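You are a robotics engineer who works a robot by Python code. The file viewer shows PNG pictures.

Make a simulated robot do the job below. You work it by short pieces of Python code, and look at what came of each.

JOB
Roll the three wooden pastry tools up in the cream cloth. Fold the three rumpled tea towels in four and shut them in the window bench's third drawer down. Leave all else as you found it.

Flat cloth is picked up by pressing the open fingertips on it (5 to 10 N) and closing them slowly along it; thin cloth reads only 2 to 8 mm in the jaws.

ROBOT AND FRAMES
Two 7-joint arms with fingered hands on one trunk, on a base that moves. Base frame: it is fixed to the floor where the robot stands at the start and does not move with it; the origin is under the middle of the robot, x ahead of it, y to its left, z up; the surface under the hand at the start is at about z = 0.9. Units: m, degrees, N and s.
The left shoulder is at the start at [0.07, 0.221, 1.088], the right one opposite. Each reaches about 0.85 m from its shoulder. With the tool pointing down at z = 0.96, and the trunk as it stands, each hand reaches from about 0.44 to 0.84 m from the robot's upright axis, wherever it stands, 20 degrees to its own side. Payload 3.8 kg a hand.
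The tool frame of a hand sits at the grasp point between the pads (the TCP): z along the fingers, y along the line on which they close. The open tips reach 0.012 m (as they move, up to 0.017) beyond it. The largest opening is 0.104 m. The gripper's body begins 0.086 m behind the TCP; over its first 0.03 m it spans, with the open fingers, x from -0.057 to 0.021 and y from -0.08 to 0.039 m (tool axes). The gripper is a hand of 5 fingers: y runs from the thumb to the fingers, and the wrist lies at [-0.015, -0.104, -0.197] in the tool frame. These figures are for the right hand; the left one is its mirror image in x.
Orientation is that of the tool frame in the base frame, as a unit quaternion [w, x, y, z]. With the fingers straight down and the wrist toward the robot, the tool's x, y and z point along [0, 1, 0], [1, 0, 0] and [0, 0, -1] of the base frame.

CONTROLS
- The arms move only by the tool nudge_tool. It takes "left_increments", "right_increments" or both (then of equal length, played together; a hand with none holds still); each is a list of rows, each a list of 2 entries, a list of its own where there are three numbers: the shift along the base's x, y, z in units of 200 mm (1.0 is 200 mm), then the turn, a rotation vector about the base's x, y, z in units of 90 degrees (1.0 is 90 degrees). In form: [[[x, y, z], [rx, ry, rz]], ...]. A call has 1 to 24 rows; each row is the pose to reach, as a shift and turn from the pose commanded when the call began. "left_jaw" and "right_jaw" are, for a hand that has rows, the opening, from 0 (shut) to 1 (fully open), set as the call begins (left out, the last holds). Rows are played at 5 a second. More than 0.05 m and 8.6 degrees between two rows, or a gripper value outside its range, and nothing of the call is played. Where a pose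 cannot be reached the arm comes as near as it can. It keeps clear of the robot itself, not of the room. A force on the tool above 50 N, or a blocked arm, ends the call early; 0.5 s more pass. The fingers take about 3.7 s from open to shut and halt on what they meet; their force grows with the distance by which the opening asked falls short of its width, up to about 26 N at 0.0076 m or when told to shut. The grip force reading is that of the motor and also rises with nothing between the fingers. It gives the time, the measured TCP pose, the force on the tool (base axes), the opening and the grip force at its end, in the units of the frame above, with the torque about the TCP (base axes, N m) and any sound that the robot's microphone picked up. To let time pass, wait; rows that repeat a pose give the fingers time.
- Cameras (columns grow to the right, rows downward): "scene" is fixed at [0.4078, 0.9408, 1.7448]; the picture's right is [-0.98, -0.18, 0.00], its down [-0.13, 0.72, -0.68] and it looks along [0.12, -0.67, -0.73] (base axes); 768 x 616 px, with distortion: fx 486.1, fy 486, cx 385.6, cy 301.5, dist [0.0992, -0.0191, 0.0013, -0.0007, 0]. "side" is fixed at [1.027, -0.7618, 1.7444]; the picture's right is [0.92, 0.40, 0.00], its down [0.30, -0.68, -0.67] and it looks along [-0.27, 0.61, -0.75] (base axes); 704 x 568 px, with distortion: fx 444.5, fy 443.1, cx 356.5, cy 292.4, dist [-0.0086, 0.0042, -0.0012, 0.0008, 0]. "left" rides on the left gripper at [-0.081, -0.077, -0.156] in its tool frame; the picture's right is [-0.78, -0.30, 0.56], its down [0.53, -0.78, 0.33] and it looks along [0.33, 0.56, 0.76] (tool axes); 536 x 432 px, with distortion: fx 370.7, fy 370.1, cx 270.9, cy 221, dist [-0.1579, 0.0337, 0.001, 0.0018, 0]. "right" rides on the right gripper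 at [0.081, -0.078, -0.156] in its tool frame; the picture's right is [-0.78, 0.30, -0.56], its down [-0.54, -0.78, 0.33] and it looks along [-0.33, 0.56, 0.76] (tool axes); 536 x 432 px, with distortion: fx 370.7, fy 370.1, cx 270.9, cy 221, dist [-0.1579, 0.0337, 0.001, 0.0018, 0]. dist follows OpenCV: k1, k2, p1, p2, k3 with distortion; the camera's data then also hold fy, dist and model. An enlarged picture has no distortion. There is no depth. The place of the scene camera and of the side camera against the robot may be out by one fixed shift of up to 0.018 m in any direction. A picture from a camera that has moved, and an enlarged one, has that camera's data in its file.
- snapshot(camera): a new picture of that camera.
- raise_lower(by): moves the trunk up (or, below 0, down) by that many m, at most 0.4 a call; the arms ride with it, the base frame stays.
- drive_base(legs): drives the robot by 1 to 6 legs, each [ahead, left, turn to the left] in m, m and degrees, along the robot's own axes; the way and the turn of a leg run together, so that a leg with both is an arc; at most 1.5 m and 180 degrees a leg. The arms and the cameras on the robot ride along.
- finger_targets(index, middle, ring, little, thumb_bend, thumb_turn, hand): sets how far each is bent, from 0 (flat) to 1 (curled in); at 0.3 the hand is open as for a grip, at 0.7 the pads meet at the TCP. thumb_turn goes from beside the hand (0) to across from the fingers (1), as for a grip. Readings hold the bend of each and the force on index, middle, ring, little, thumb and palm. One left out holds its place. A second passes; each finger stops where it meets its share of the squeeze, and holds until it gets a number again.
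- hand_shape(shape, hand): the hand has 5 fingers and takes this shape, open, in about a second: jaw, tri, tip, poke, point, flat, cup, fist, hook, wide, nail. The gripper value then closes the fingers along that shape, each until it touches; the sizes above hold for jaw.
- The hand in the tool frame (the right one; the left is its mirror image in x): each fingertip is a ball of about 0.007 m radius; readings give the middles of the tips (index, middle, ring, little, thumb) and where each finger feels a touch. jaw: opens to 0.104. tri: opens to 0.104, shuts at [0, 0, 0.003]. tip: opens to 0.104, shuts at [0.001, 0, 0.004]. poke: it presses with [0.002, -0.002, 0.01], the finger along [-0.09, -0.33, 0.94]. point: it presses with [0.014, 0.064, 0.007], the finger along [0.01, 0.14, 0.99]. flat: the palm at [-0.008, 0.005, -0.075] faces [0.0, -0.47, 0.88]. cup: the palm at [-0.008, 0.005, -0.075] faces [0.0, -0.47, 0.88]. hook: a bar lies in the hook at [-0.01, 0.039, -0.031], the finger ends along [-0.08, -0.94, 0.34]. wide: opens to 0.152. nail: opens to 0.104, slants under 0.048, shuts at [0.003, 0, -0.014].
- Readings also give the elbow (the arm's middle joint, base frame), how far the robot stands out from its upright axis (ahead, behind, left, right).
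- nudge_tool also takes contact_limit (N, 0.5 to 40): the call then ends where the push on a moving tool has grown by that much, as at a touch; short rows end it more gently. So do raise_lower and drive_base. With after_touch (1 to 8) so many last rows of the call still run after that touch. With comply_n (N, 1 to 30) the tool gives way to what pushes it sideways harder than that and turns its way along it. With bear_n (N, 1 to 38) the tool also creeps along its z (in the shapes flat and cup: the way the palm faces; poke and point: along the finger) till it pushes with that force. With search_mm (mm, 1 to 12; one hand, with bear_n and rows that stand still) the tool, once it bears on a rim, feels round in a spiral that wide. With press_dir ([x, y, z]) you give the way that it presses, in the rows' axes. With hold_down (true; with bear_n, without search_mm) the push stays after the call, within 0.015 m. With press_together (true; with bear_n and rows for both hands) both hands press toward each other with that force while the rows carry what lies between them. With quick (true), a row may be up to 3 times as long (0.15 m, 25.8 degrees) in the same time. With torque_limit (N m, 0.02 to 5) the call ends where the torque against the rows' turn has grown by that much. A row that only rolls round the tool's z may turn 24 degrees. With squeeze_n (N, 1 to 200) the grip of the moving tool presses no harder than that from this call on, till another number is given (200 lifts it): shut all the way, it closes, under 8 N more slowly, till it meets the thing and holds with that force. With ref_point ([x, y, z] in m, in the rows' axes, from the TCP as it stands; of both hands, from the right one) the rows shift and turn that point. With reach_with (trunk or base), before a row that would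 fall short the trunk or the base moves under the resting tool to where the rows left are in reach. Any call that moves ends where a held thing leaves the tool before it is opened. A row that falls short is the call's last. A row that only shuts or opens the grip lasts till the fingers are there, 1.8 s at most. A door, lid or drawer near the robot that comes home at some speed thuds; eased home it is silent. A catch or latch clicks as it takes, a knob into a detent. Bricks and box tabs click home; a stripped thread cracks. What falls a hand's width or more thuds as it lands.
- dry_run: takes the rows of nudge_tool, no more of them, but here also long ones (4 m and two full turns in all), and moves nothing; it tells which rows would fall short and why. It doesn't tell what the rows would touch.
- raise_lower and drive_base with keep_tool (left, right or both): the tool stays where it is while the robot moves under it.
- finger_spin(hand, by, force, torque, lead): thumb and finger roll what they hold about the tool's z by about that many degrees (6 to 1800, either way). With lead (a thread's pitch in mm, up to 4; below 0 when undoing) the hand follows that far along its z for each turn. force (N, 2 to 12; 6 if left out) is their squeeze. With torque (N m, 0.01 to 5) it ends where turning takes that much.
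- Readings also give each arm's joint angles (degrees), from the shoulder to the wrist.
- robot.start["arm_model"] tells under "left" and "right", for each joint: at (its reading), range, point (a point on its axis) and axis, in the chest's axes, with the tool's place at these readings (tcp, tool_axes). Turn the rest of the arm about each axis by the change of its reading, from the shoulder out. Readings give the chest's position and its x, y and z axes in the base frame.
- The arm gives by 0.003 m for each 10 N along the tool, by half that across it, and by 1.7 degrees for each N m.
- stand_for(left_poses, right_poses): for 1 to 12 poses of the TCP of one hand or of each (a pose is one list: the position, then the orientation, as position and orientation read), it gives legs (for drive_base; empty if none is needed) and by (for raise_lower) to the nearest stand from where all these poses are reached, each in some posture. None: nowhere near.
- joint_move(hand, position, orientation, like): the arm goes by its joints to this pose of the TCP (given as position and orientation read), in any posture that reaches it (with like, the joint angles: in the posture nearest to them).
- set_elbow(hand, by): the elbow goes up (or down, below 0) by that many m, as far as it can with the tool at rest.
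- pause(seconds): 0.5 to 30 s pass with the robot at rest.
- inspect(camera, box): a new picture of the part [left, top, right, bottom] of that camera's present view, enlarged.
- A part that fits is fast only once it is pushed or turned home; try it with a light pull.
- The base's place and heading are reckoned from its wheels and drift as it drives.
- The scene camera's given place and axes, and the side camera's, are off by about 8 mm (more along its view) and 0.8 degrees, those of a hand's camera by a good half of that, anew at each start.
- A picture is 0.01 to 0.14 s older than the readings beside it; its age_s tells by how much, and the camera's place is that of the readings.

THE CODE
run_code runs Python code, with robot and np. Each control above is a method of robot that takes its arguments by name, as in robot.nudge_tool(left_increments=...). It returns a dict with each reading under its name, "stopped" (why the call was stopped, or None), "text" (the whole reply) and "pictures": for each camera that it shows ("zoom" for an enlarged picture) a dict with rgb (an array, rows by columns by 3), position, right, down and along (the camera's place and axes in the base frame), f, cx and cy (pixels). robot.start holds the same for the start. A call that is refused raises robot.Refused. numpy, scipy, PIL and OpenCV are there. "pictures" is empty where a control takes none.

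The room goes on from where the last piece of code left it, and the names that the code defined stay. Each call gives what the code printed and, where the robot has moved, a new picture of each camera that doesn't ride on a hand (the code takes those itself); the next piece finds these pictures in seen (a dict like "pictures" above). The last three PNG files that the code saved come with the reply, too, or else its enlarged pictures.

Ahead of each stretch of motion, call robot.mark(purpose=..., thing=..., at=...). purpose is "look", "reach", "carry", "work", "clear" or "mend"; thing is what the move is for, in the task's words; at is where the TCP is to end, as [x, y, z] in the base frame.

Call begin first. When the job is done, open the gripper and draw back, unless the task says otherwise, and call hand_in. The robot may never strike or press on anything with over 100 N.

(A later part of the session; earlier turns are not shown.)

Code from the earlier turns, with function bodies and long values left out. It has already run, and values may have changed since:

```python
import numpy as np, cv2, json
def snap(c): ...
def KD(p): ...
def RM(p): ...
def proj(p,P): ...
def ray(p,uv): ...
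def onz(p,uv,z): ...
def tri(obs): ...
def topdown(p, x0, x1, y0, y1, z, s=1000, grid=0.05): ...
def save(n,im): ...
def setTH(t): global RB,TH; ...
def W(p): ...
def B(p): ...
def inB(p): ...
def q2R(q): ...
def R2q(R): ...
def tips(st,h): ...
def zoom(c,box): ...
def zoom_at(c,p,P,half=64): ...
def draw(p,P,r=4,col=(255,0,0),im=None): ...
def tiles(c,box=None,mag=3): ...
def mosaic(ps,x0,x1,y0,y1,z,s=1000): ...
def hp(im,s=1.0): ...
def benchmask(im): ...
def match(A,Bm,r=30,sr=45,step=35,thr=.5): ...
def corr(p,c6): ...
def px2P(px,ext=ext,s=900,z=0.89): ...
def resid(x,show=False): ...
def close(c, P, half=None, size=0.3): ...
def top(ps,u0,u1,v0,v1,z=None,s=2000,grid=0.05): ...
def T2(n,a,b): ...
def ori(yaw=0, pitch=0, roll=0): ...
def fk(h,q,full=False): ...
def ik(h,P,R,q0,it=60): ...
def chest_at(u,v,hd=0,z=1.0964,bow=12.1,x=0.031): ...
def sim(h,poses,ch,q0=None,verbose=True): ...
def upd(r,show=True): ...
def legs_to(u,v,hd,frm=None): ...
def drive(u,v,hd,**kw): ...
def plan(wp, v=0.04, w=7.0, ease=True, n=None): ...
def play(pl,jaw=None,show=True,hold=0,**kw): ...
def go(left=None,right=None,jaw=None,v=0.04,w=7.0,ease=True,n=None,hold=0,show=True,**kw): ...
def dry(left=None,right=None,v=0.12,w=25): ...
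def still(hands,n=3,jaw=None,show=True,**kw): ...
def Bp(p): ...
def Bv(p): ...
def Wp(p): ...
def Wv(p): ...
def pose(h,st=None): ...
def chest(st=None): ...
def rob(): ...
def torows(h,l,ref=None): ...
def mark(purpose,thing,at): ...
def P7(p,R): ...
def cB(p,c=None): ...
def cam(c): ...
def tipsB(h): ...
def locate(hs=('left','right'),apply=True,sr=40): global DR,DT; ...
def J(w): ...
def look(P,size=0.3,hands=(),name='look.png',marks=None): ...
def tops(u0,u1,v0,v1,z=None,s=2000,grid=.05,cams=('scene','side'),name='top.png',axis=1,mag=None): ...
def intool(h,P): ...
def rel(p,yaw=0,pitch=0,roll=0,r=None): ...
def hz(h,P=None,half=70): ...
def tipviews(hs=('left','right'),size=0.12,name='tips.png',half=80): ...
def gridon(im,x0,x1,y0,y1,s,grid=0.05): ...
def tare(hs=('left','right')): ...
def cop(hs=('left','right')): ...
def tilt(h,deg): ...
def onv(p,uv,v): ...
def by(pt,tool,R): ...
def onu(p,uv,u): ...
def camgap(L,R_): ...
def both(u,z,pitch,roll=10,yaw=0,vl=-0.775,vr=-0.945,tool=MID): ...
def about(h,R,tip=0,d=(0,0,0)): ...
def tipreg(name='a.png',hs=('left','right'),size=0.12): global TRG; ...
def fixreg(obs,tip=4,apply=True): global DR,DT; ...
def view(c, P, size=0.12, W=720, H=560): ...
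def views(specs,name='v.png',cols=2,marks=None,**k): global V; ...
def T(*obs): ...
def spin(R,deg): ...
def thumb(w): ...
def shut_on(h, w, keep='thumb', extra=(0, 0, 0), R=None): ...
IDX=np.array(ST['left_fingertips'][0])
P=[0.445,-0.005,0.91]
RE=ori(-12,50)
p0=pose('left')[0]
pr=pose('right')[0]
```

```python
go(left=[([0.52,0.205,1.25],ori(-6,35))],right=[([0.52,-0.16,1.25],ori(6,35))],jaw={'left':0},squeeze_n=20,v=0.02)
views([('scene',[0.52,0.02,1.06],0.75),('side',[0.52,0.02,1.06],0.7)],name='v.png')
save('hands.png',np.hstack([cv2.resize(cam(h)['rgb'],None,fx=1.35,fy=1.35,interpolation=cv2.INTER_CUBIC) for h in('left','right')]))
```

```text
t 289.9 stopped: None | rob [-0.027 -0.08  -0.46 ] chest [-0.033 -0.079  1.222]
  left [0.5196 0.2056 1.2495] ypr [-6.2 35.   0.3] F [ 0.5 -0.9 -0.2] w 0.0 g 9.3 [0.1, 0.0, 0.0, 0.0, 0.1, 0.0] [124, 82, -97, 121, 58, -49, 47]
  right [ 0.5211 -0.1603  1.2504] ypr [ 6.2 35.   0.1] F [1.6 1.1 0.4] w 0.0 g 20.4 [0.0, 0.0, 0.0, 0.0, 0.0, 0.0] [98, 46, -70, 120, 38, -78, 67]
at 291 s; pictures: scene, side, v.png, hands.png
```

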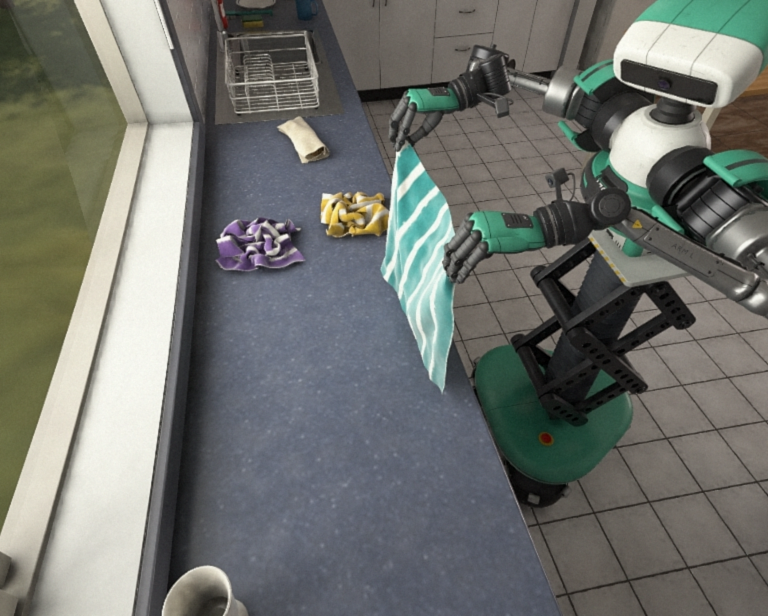

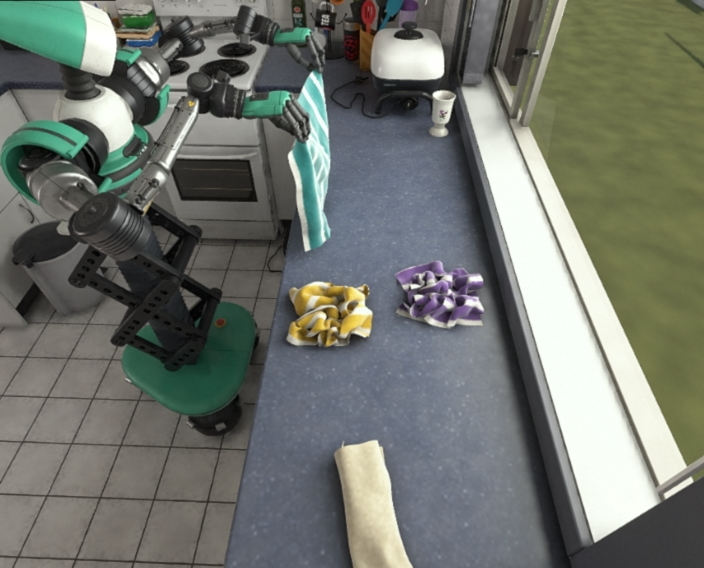

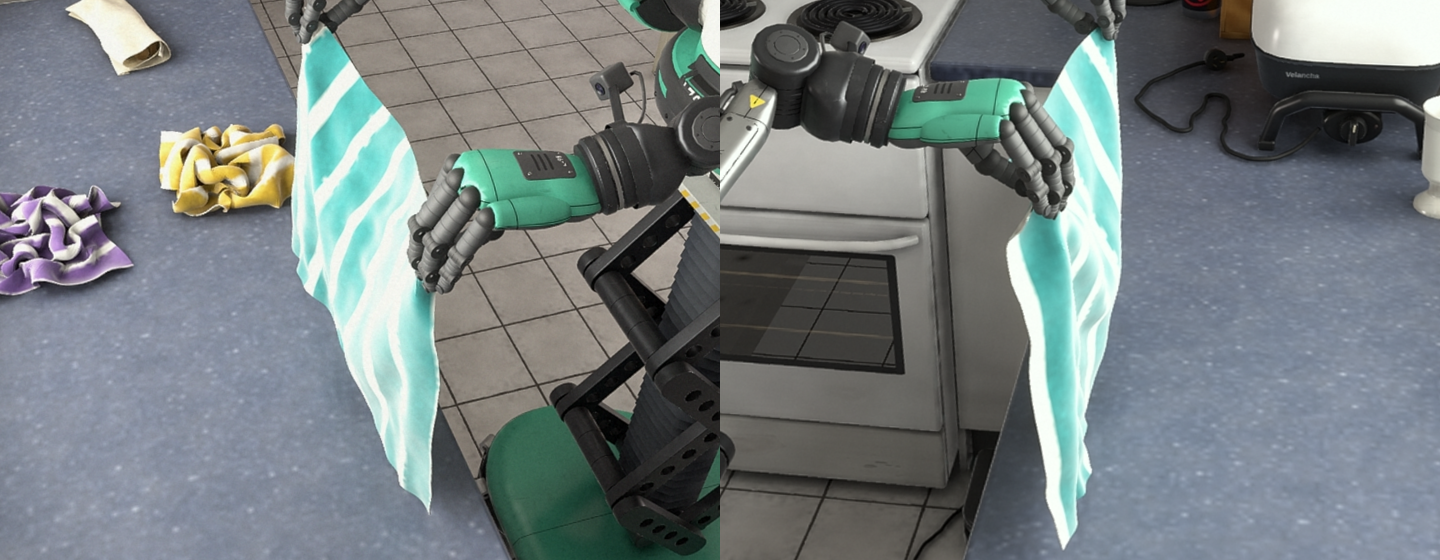

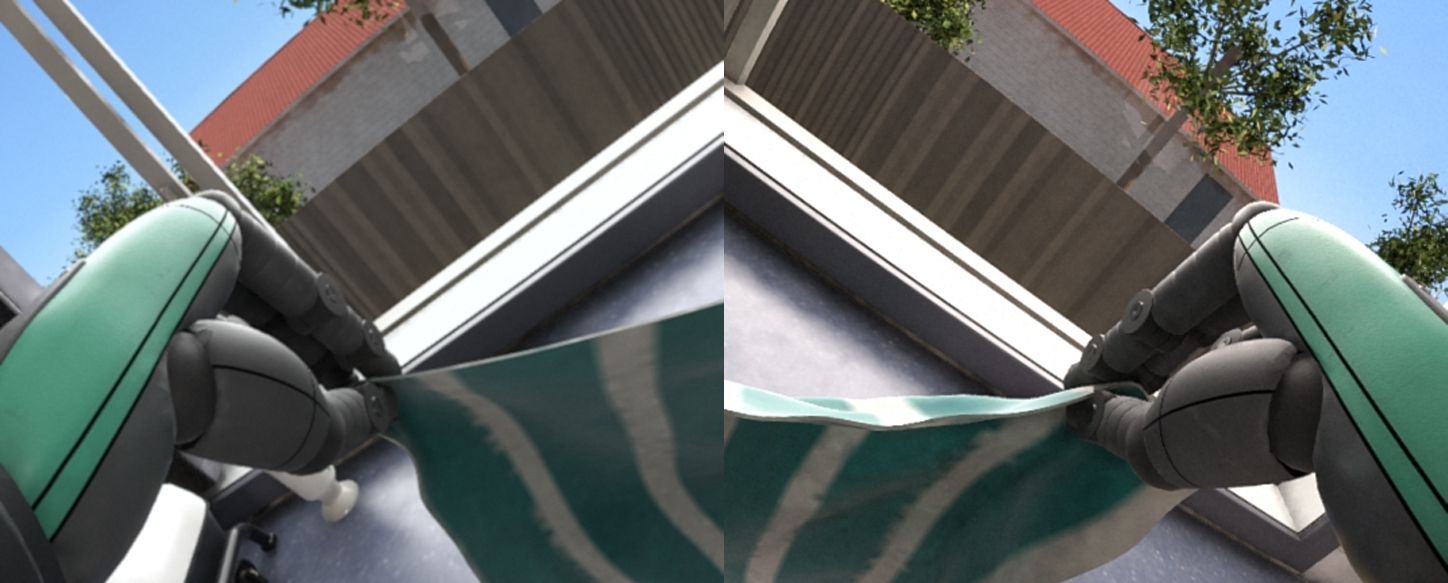

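```python
V+= [cam('left'),cam('right')]
a=tri([(V[1],(1085-720,47)),(V[2],(440/1.35,372/1.35))]);b=tri([(V[1],(1060-720,89)),(V[2],(628/1.35,321/1.35))]); print(a,b,np.linalg.norm(a[0]-b[0]),np.linalg.norm(a[0]-pose('left')[0]))
c=tri([(V[0],(352,66)),(V[3],((890-724)/1.35,425/1.35))]);print(c,np.linalg.norm(c[0]-pose('right')[0]))
print(onu(V[0],(430,513),0.52),onu(V[0],(430,513),0.51))
T((0,293,245),(1,1063,550))
views([('scene',[0.52,0.15,0.98],0.3),('side',[0.52,0.15,0.98],0.3),('scene',[0.52,-0.15,0.98],0.3),('side',[0.52,-0.15,0.98],0.3)],name='v.png')
```

```text
(array([0.50519967, 0.17719006, 1.24105719]), array([0.0041, 0.0041])) (array([0.49145361, 0.11643028, 1.22266957]), array([0.0066, 0.0066])) 0.06495236353099122 0.032943881398381544
(array([ 0.48540304, -0.10647121,  1.22906774]), array([0.0071, 0.0071])) 0.06803870156801059
[[0.52       0.24854254 0.96359067]] [[0.51       0.22626461 0.9262434 ]]
[ 0.5392 -0.2086  0.9213] [0.0027 0.0027]
at 292 s; pictures: v.png
```

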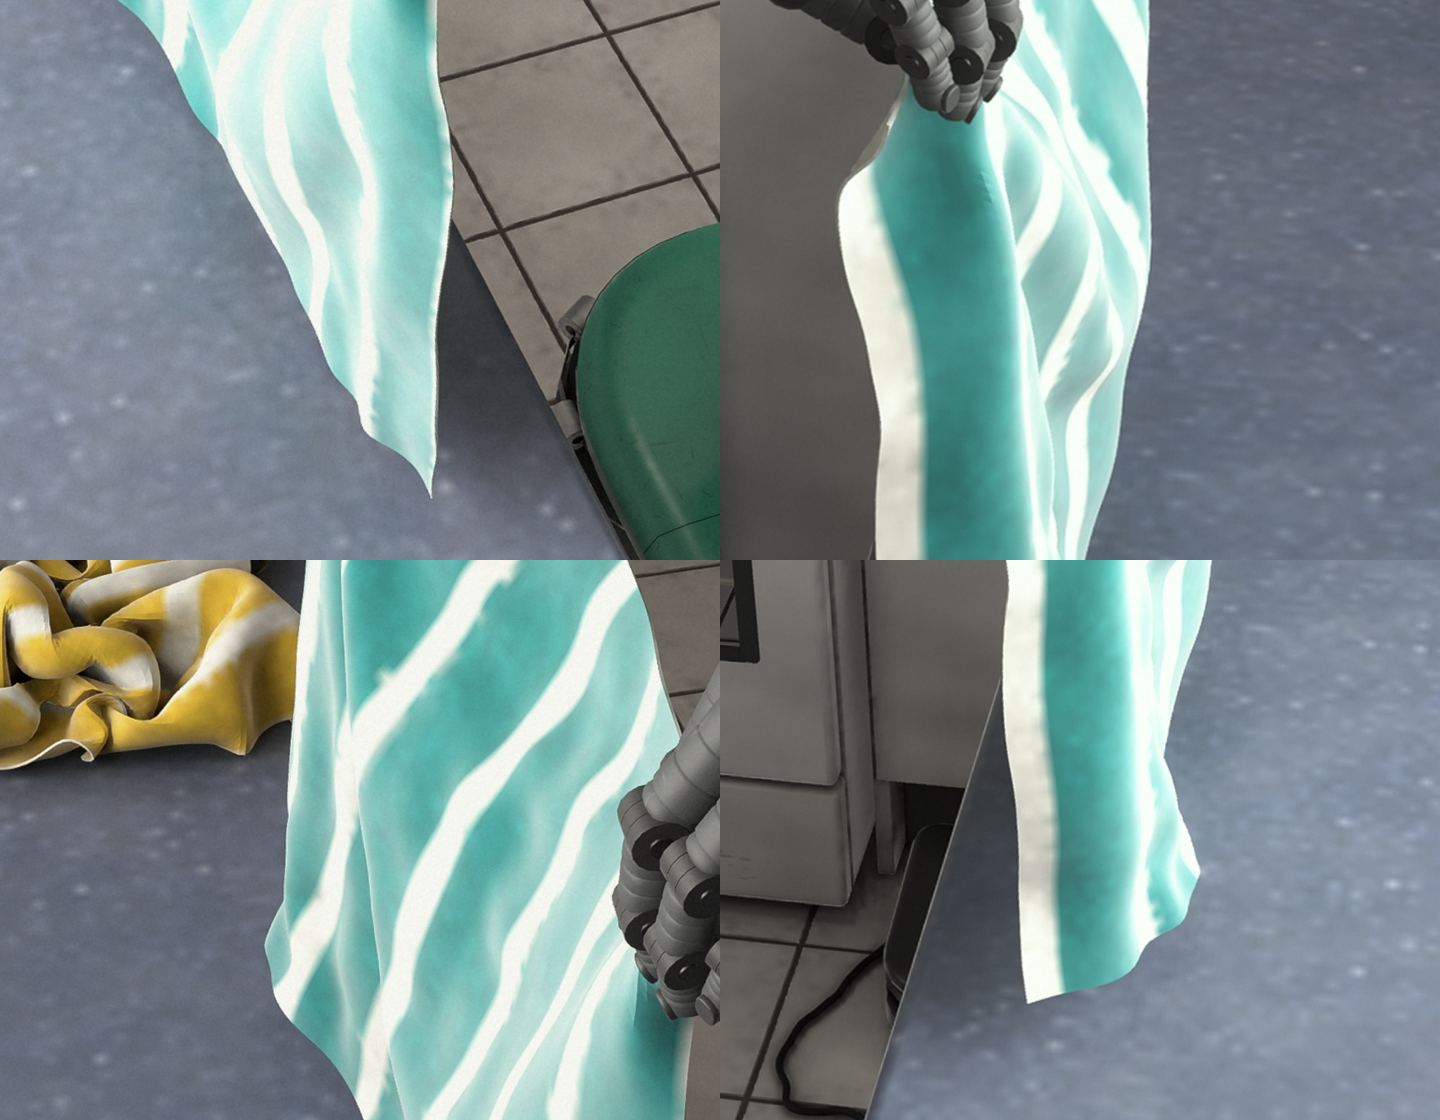

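```python
vl,vr=0.235,-0.148
def pair(u,z,pitch=35,yaw=6,dl=0,dr=0): return ([u+dl,vl,z],ori(-yaw,pitch)),([u+dr,vr,z],ori(yaw,pitch))
def gopair(pts,**k): 
    L_,R_=zip(*pts); return go(left=list(L_),right=list(R_),**k)
mark('work','teal tea towel',[0.785,0.04,1.04])
gopair([pair(0.53,1.235),pair(0.58,1.18),pair(0.68,1.10,32),pair(0.785,1.04,28)],v=0.03)
o=tops(0.44,0.86,-0.3,0.34,z=0.905,s=1600,grid=.02,cams=('scene','side'),axis=0)
```

```text
t 295.6 stopped: None | rob [-0.027 -0.08  -0.46 ] chest [-0.033 -0.079  1.222]
  left [0.7849 0.2344 1.0405] ypr [-5.9 28.1 -0. ] F [ 0.3 -0.8 -0.1] w 0.0 g 8.7 [0.1, 0.0, 0.1, 0.0, 0.0, 0.1] [92, 30, -100, 34, 105, -18, -7]
  right [ 0.7842 -0.1472  1.0402] ypr [ 5.9 27.8 -0. ] F [1.1 0.5 0.3] w 0.0 g 19.9 [0.1, 0.0, 0.0, 0.1, 0.0, 0.0] [86, 6, -82, 34, 39, -31, 45]
at 296 s; pictures: scene, side, top.png
```

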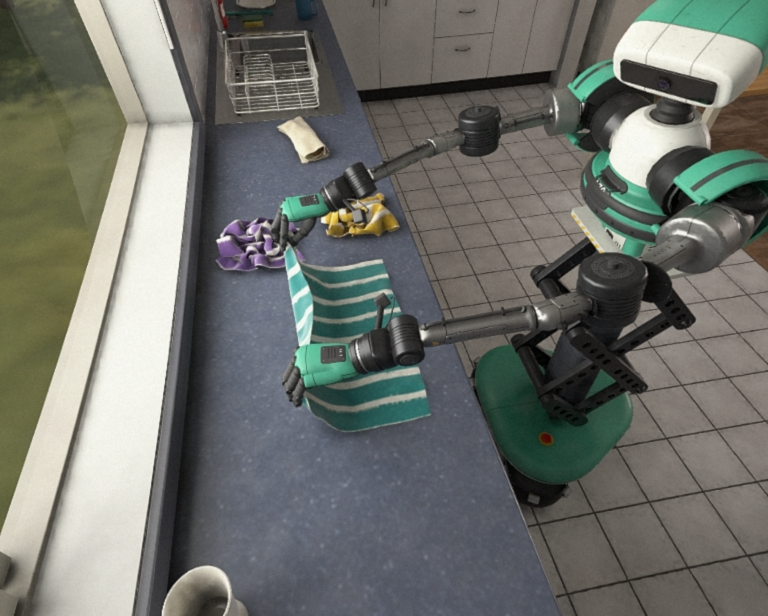

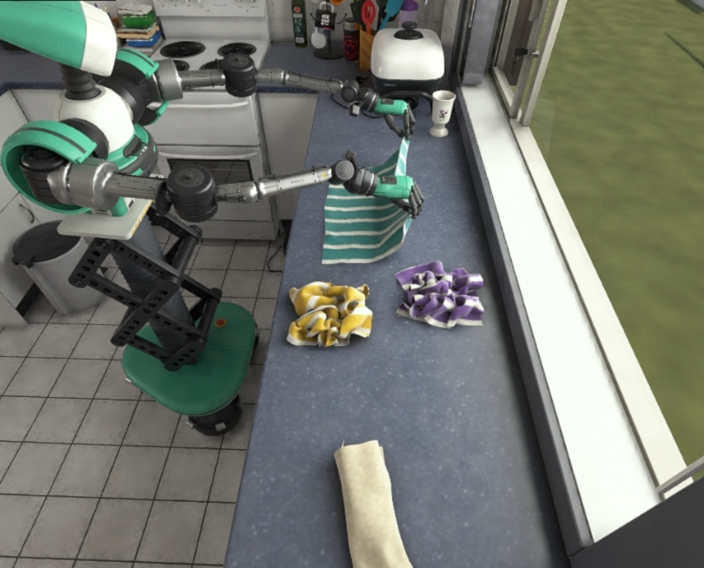

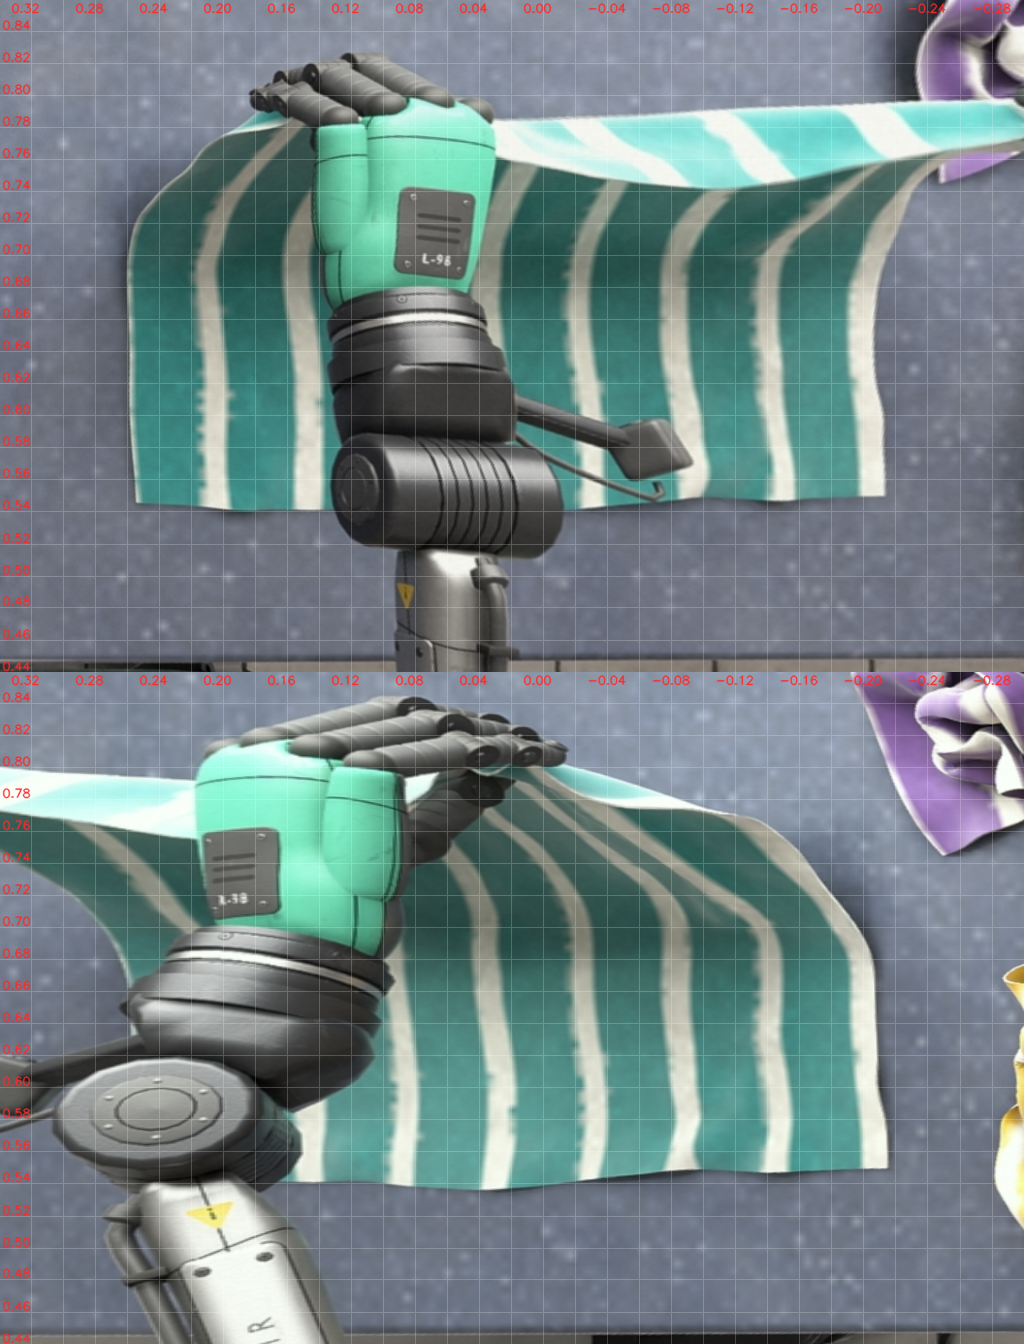

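```python
vl,vr=0.235,-0.145
mark('work','teal tea towel',[0.56,0.045,0.923])
gopair([pair(0.70,1.057,34),pair(0.617,1.028,40),pair(0.571,0.972,44,dr=0.002),pair(0.559,0.924,45,dr=0.003)],v=0.03)
o=tops(0.44,0.78,-0.3,0.34,z=0.908,s=1600,grid=.02,cams=('scene','side'),axis=0)
views([('scene',pose('left')[0]+[0.03,0,0],0.2),('side',pose('right')[0]+[0.03,-0.03,0],0.2),('left',pose('left')[0],0.16),('right',pose('right')[0],0.18)])
```

```text
t 298.8 stopped: None | rob [-0.027 -0.08  -0.46 ] chest [-0.033 -0.079  1.222]
  left [0.5586 0.2352 0.924 ] ypr [-5.8 44.7 -0.3] F [ 0.2 -0.7  0.2] w 0.0 g 8.8 [0.0, 0.1, 0.0, 0.1, 0.0, 0.0] [49, 73, -78, 104, -49, -32, 127]
  right [ 0.5626 -0.1451  0.9234] ypr [ 5.9 44.9 -0.1] F [1.8 1.1 1. ] w 0.0 g 19.7 [0.0, 0.0, 0.0, 0.1, 0.0, 0.0] [60, 39, -89, 103, -30, -60, 101]
at 299 s; pictures: scene, side, top.png, v.png
```

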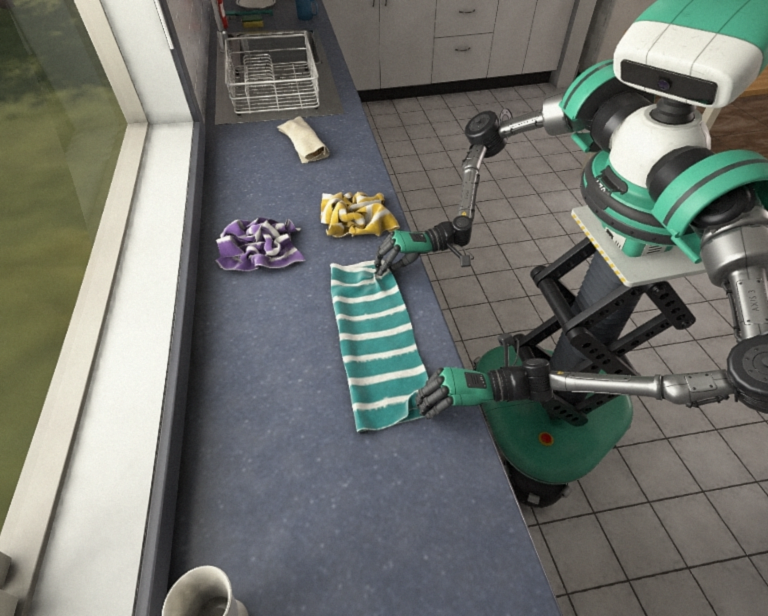

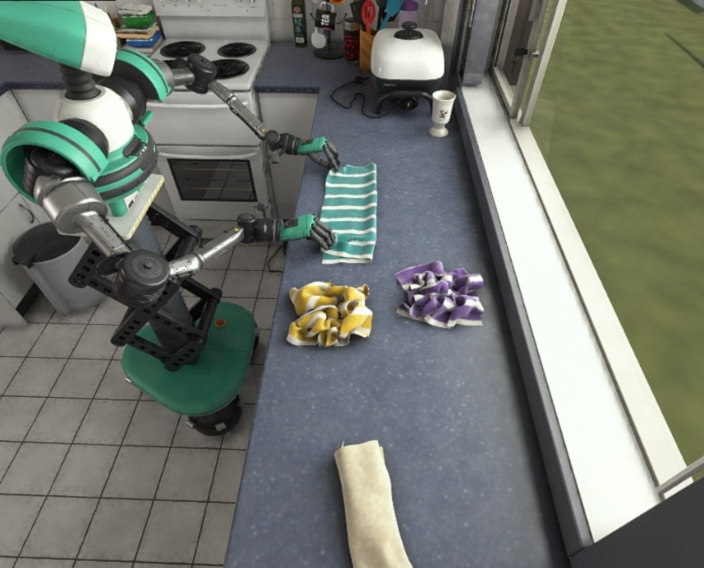

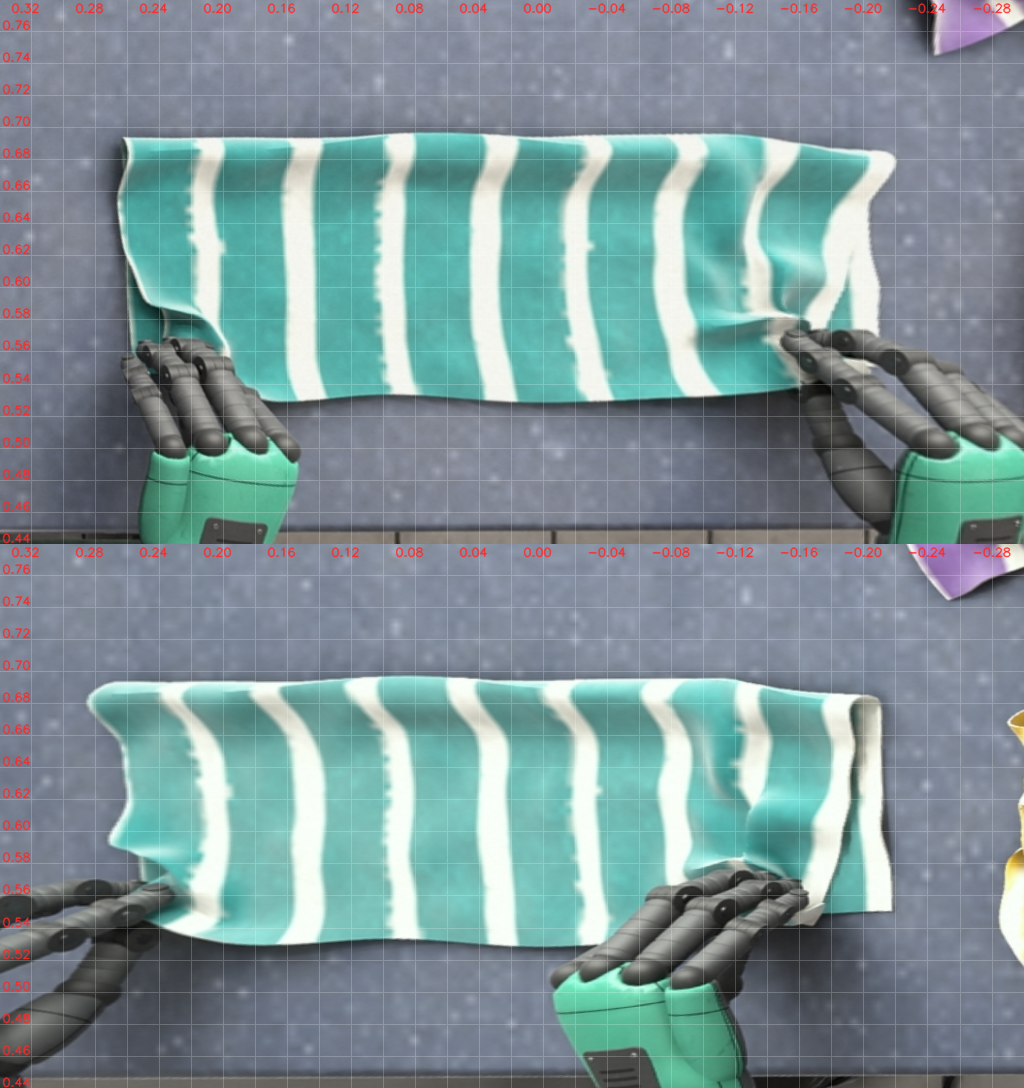

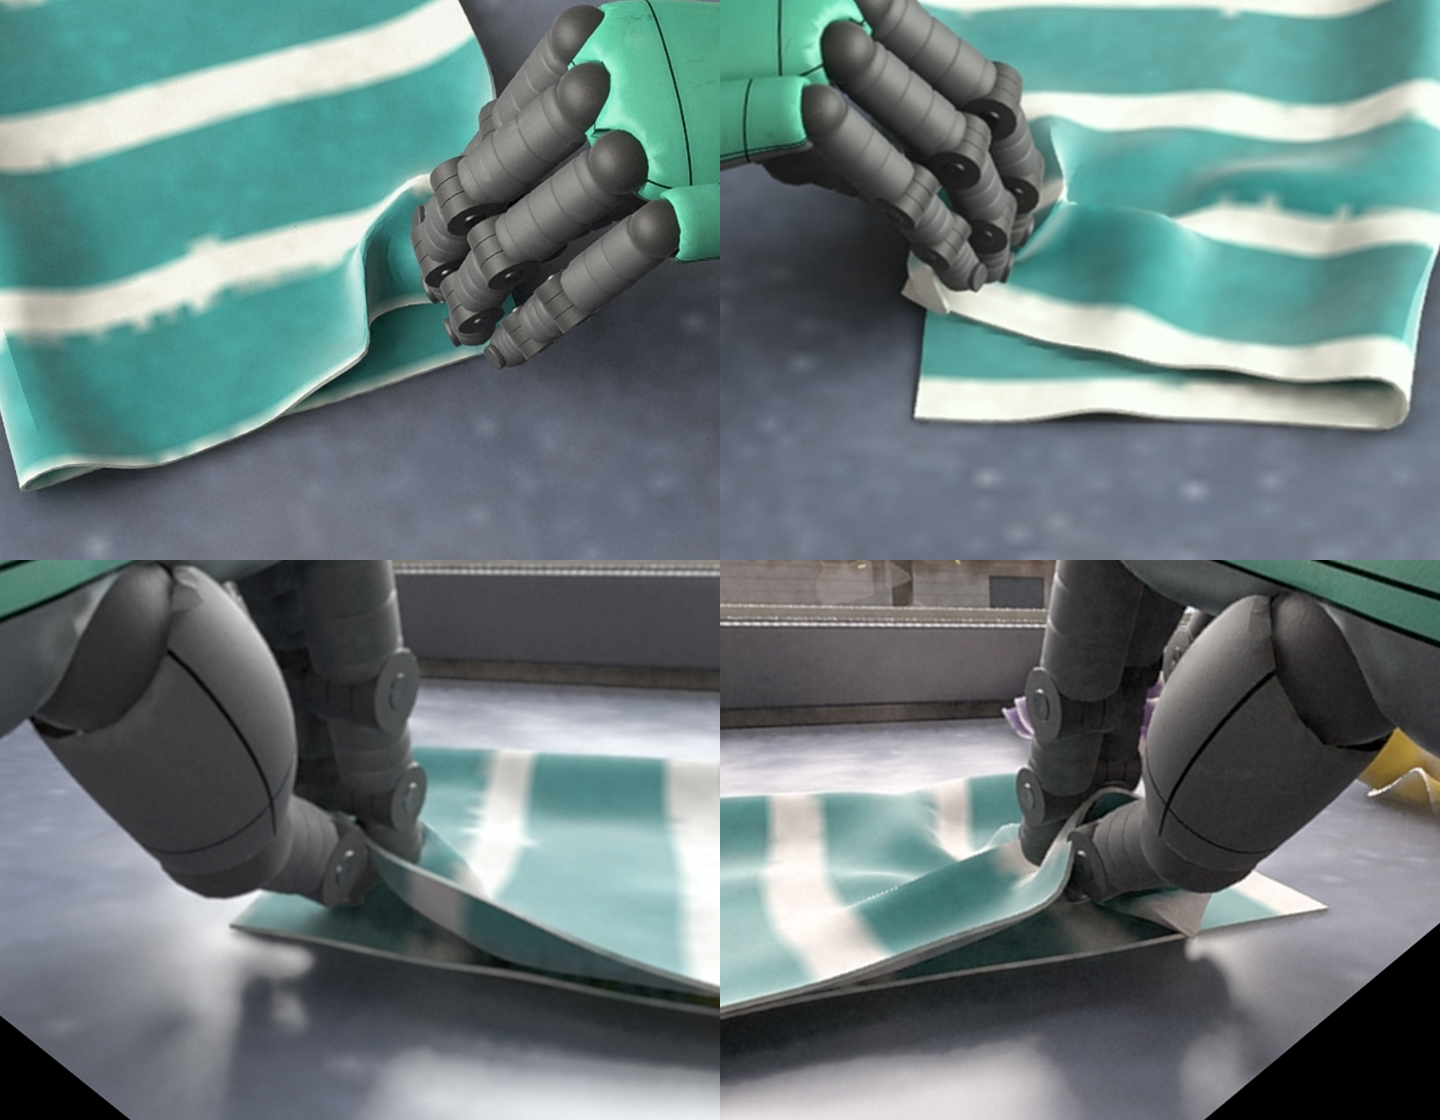

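```python
def open_on(h,w,keep='thumb',extra=(0,0,0),R=None):
    p,R0_=pose(h); R=R0_ if R is None else R; s=-1 if keep=='thumb' else 1
    return by(p+R0_@np.array([0,s*0.007,0.003])+np.array(extra),np.array([0,s*(w/2+0.008),0.003]),R)
mark('clear','teal tea towel',[0.53,-0.25,0.95])
go(right=[open_on('right',0.022,extra=(0.003,-0.003,0.001))],jaw={'right':J(0.022)},n=4,ease=False,show=False)
pr=pose('right')[0]
go(right=[(pr+[0.005,-0.04,0.003],None),(pr+[0.002,-0.085,0.0],None),(pr+[-0.03,-0.10,0.008],None)],v=0.016,show=False)
go(left=[open_on('left',0.022,extra=(0.001,0.001,0.001))],jaw={'left':J(0.022)},n=4,ease=False,show=False)
pl_=pose('left')[0]
go(left=[(pl_+[-0.008,0.03,0.001],None),(pl_+[-0.03,0.05,0.012],None)],v=0.016)
o=tops(0.44,0.78,-0.3,0.34,z=0.908,s=1600,grid=.02,cams=('scene','side'),axis=0)
views([('scene',[0.6,0.22,0.91],0.24),('side',[0.6,-0.18,0.91],0.24),('left',[0.56,0.2,0.91],0.2),('right',[0.56,-0.18,0.91],0.2)])
```

```text
t 305.3 stopped: None | rob [-0.027 -0.08  -0.46 ] chest [-0.033 -0.079  1.223]
  left [0.5385 0.2853 0.9453] ypr [-5.7 44.7 -0.1] F [ 0.4 -0.7  0. ] w 0.0218 g 0.0 [0.1, 0.0, 0.0, 0.0, 0.0, 0.0] [47, 82, -74, 106, -56, -28, 138]
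  right [ 0.5441 -0.2476  0.9414] ypr [ 6.  44.9 -0.2] F [2.  1.1 0.7] w 0.0241 g 0.1 [0.1, 0.1, 0.0, 0.0, 0.0, 0.0] [60, 59, -89, 113, -32, -52, 106]
at 305 s; pictures: scene, side, top.png, v.png
```

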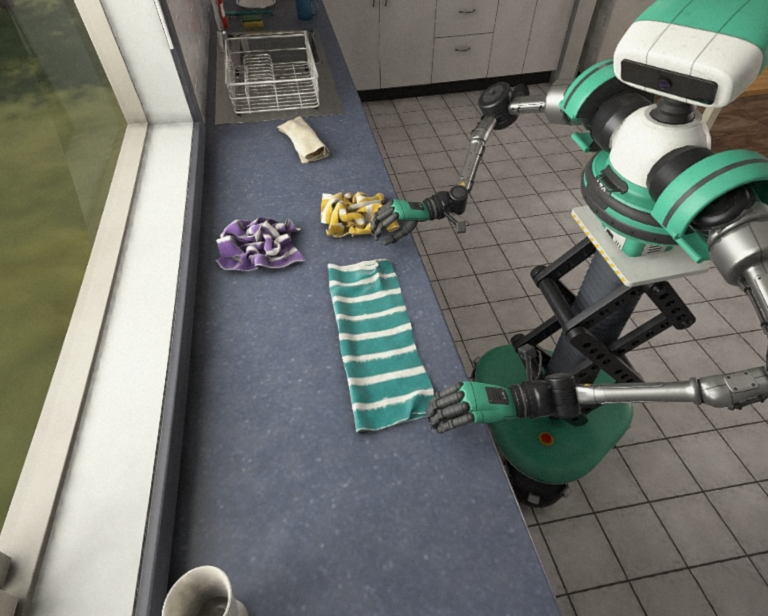

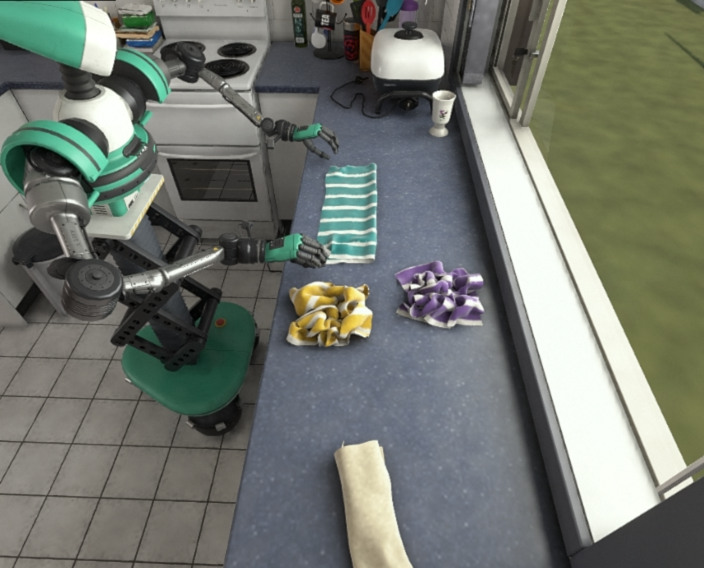

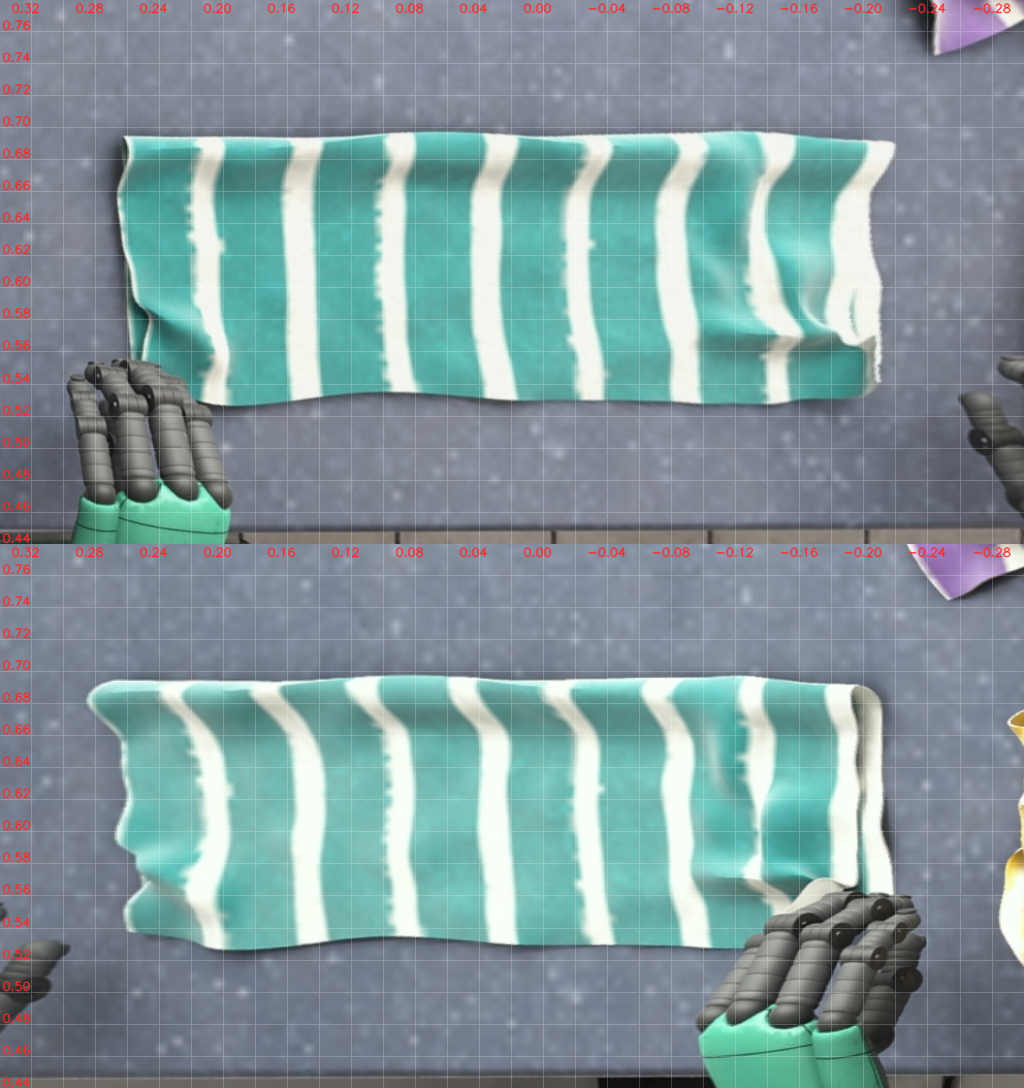

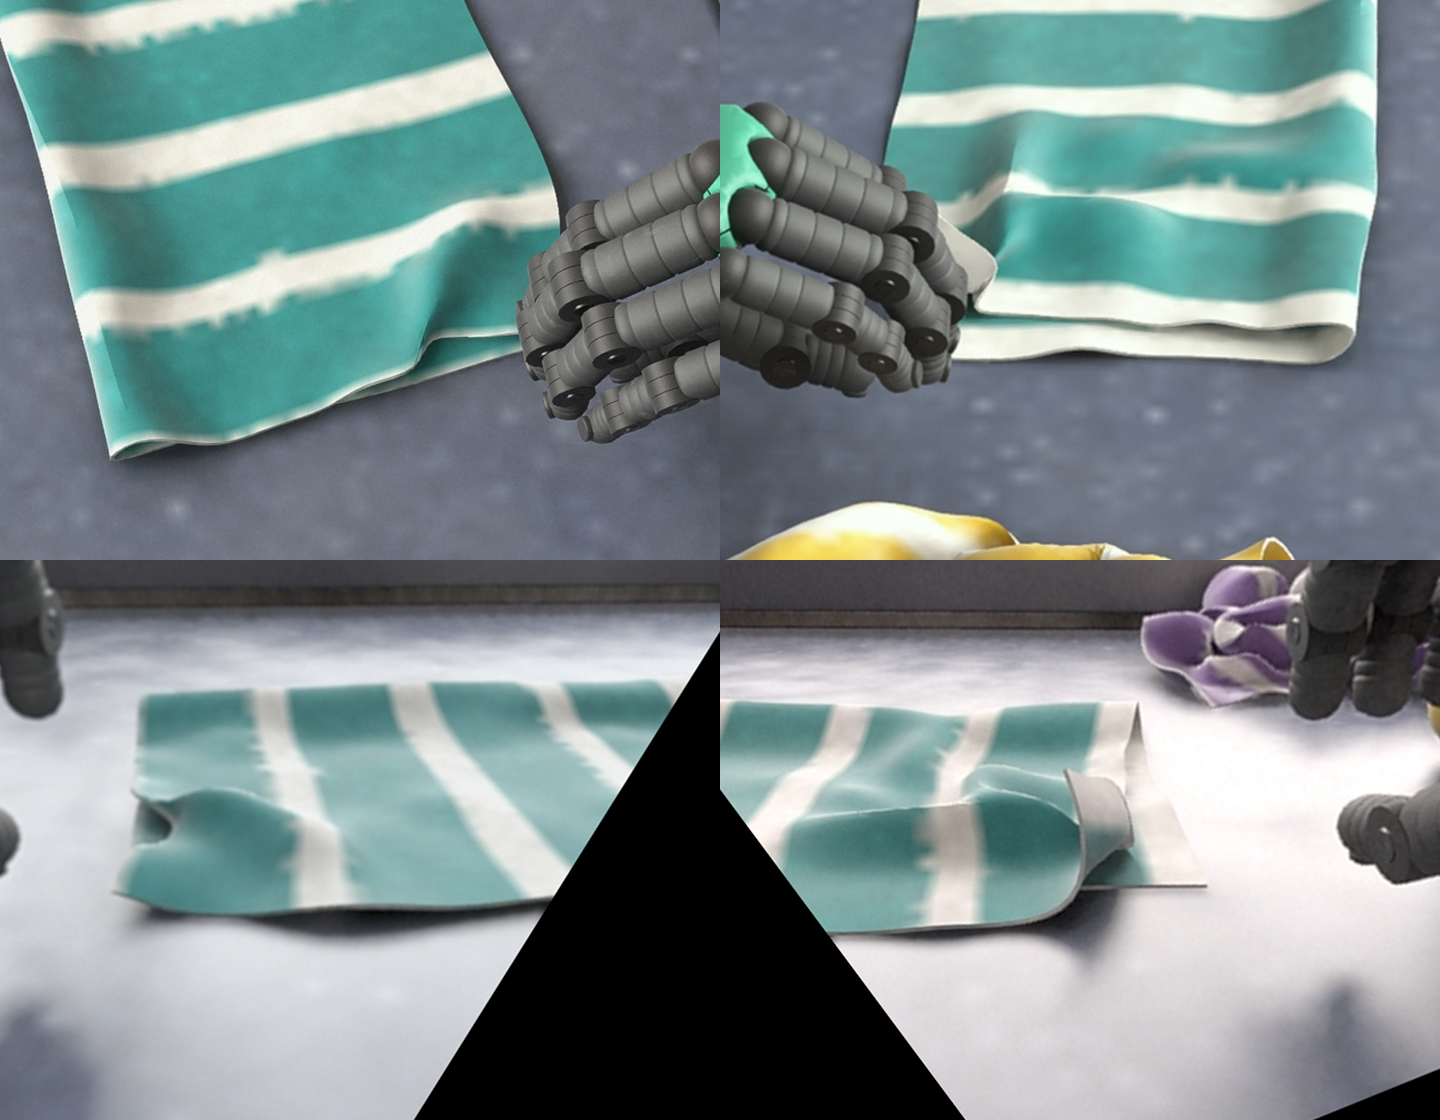

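```python
RS=ori(6,42); th=thumb(0.024)
RM_=ori(-90,1.2)
dry([([0.58,0.16,1.0],ori(-45,25)),([0.607,0.022,0.94],RM_)])
mark('work','teal tea towel',[0.56,-0.235,0.93])
go(right=[by([0.54,-0.22,0.958],th,RS),by([0.552,-0.15,0.958],th,RS),by([0.553,-0.125,0.94],th,RS),by([0.553,-0.135,0.918],th,RS)],
   left=[([0.555,0.25,0.975],ori(-18,38)),([0.58,0.16,0.99],ori(-45,25)),([0.6,0.07,0.975],ori(-75,8)),([0.607,0.022,0.945],RM_)],jaw={'left':J(0.08)},show=False)
go(right=[by([0.553,-0.17,0.9165],th,RS),by([0.553,-0.222,0.9155],th,RS),by([0.545,-0.235,0.95],th,RS)],v=0.02)
o=tops(0.44,0.78,-0.3,0.34,z=0.908,s=1600,grid=.02,cams=('scene','side'),axis=0)
views([('right',[0.56,-0.18,0.91],0.2),('left',[0.6,0.02,0.91],0.24)])
```

```text
dry: every row is in reach
left fingertips at the last pose, as now bent (base frame): [[0.567, 0.223, 0.937], [0.583, 0.229, 0.937], [0.598, 0.235, 0.94], [0.613, 0.239, 0.953], [0.56, 0.26, 0.937]]
t 311.0 stopped: None | rob [-0.027 -0.08  -0.46 ] chest [-0.033 -0.079  1.222]
  left [0.6073 0.0226 0.945 ] ypr [-90.1   1.6   0. ] F [ 0.7 -0.2  0. ] w 0.0816 g 0.2 [0.0, 0.0, 0.0, 0.0, 0.0, 0.1] [86, 11, -84, 22, -58, 78, 95]
  right [ 0.5584 -0.2337  0.9657] ypr [ 6.1 42.2  0.1] F [1.8 1.  0.6] w 0.0241 g 0.0 [0.0, 0.0, 0.1, 0.0, 0.1, 0.0] [65, 57, -88, 114, -21, -52, 99]
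at 311 s; pictures: scene, side, top.png, v.png
```

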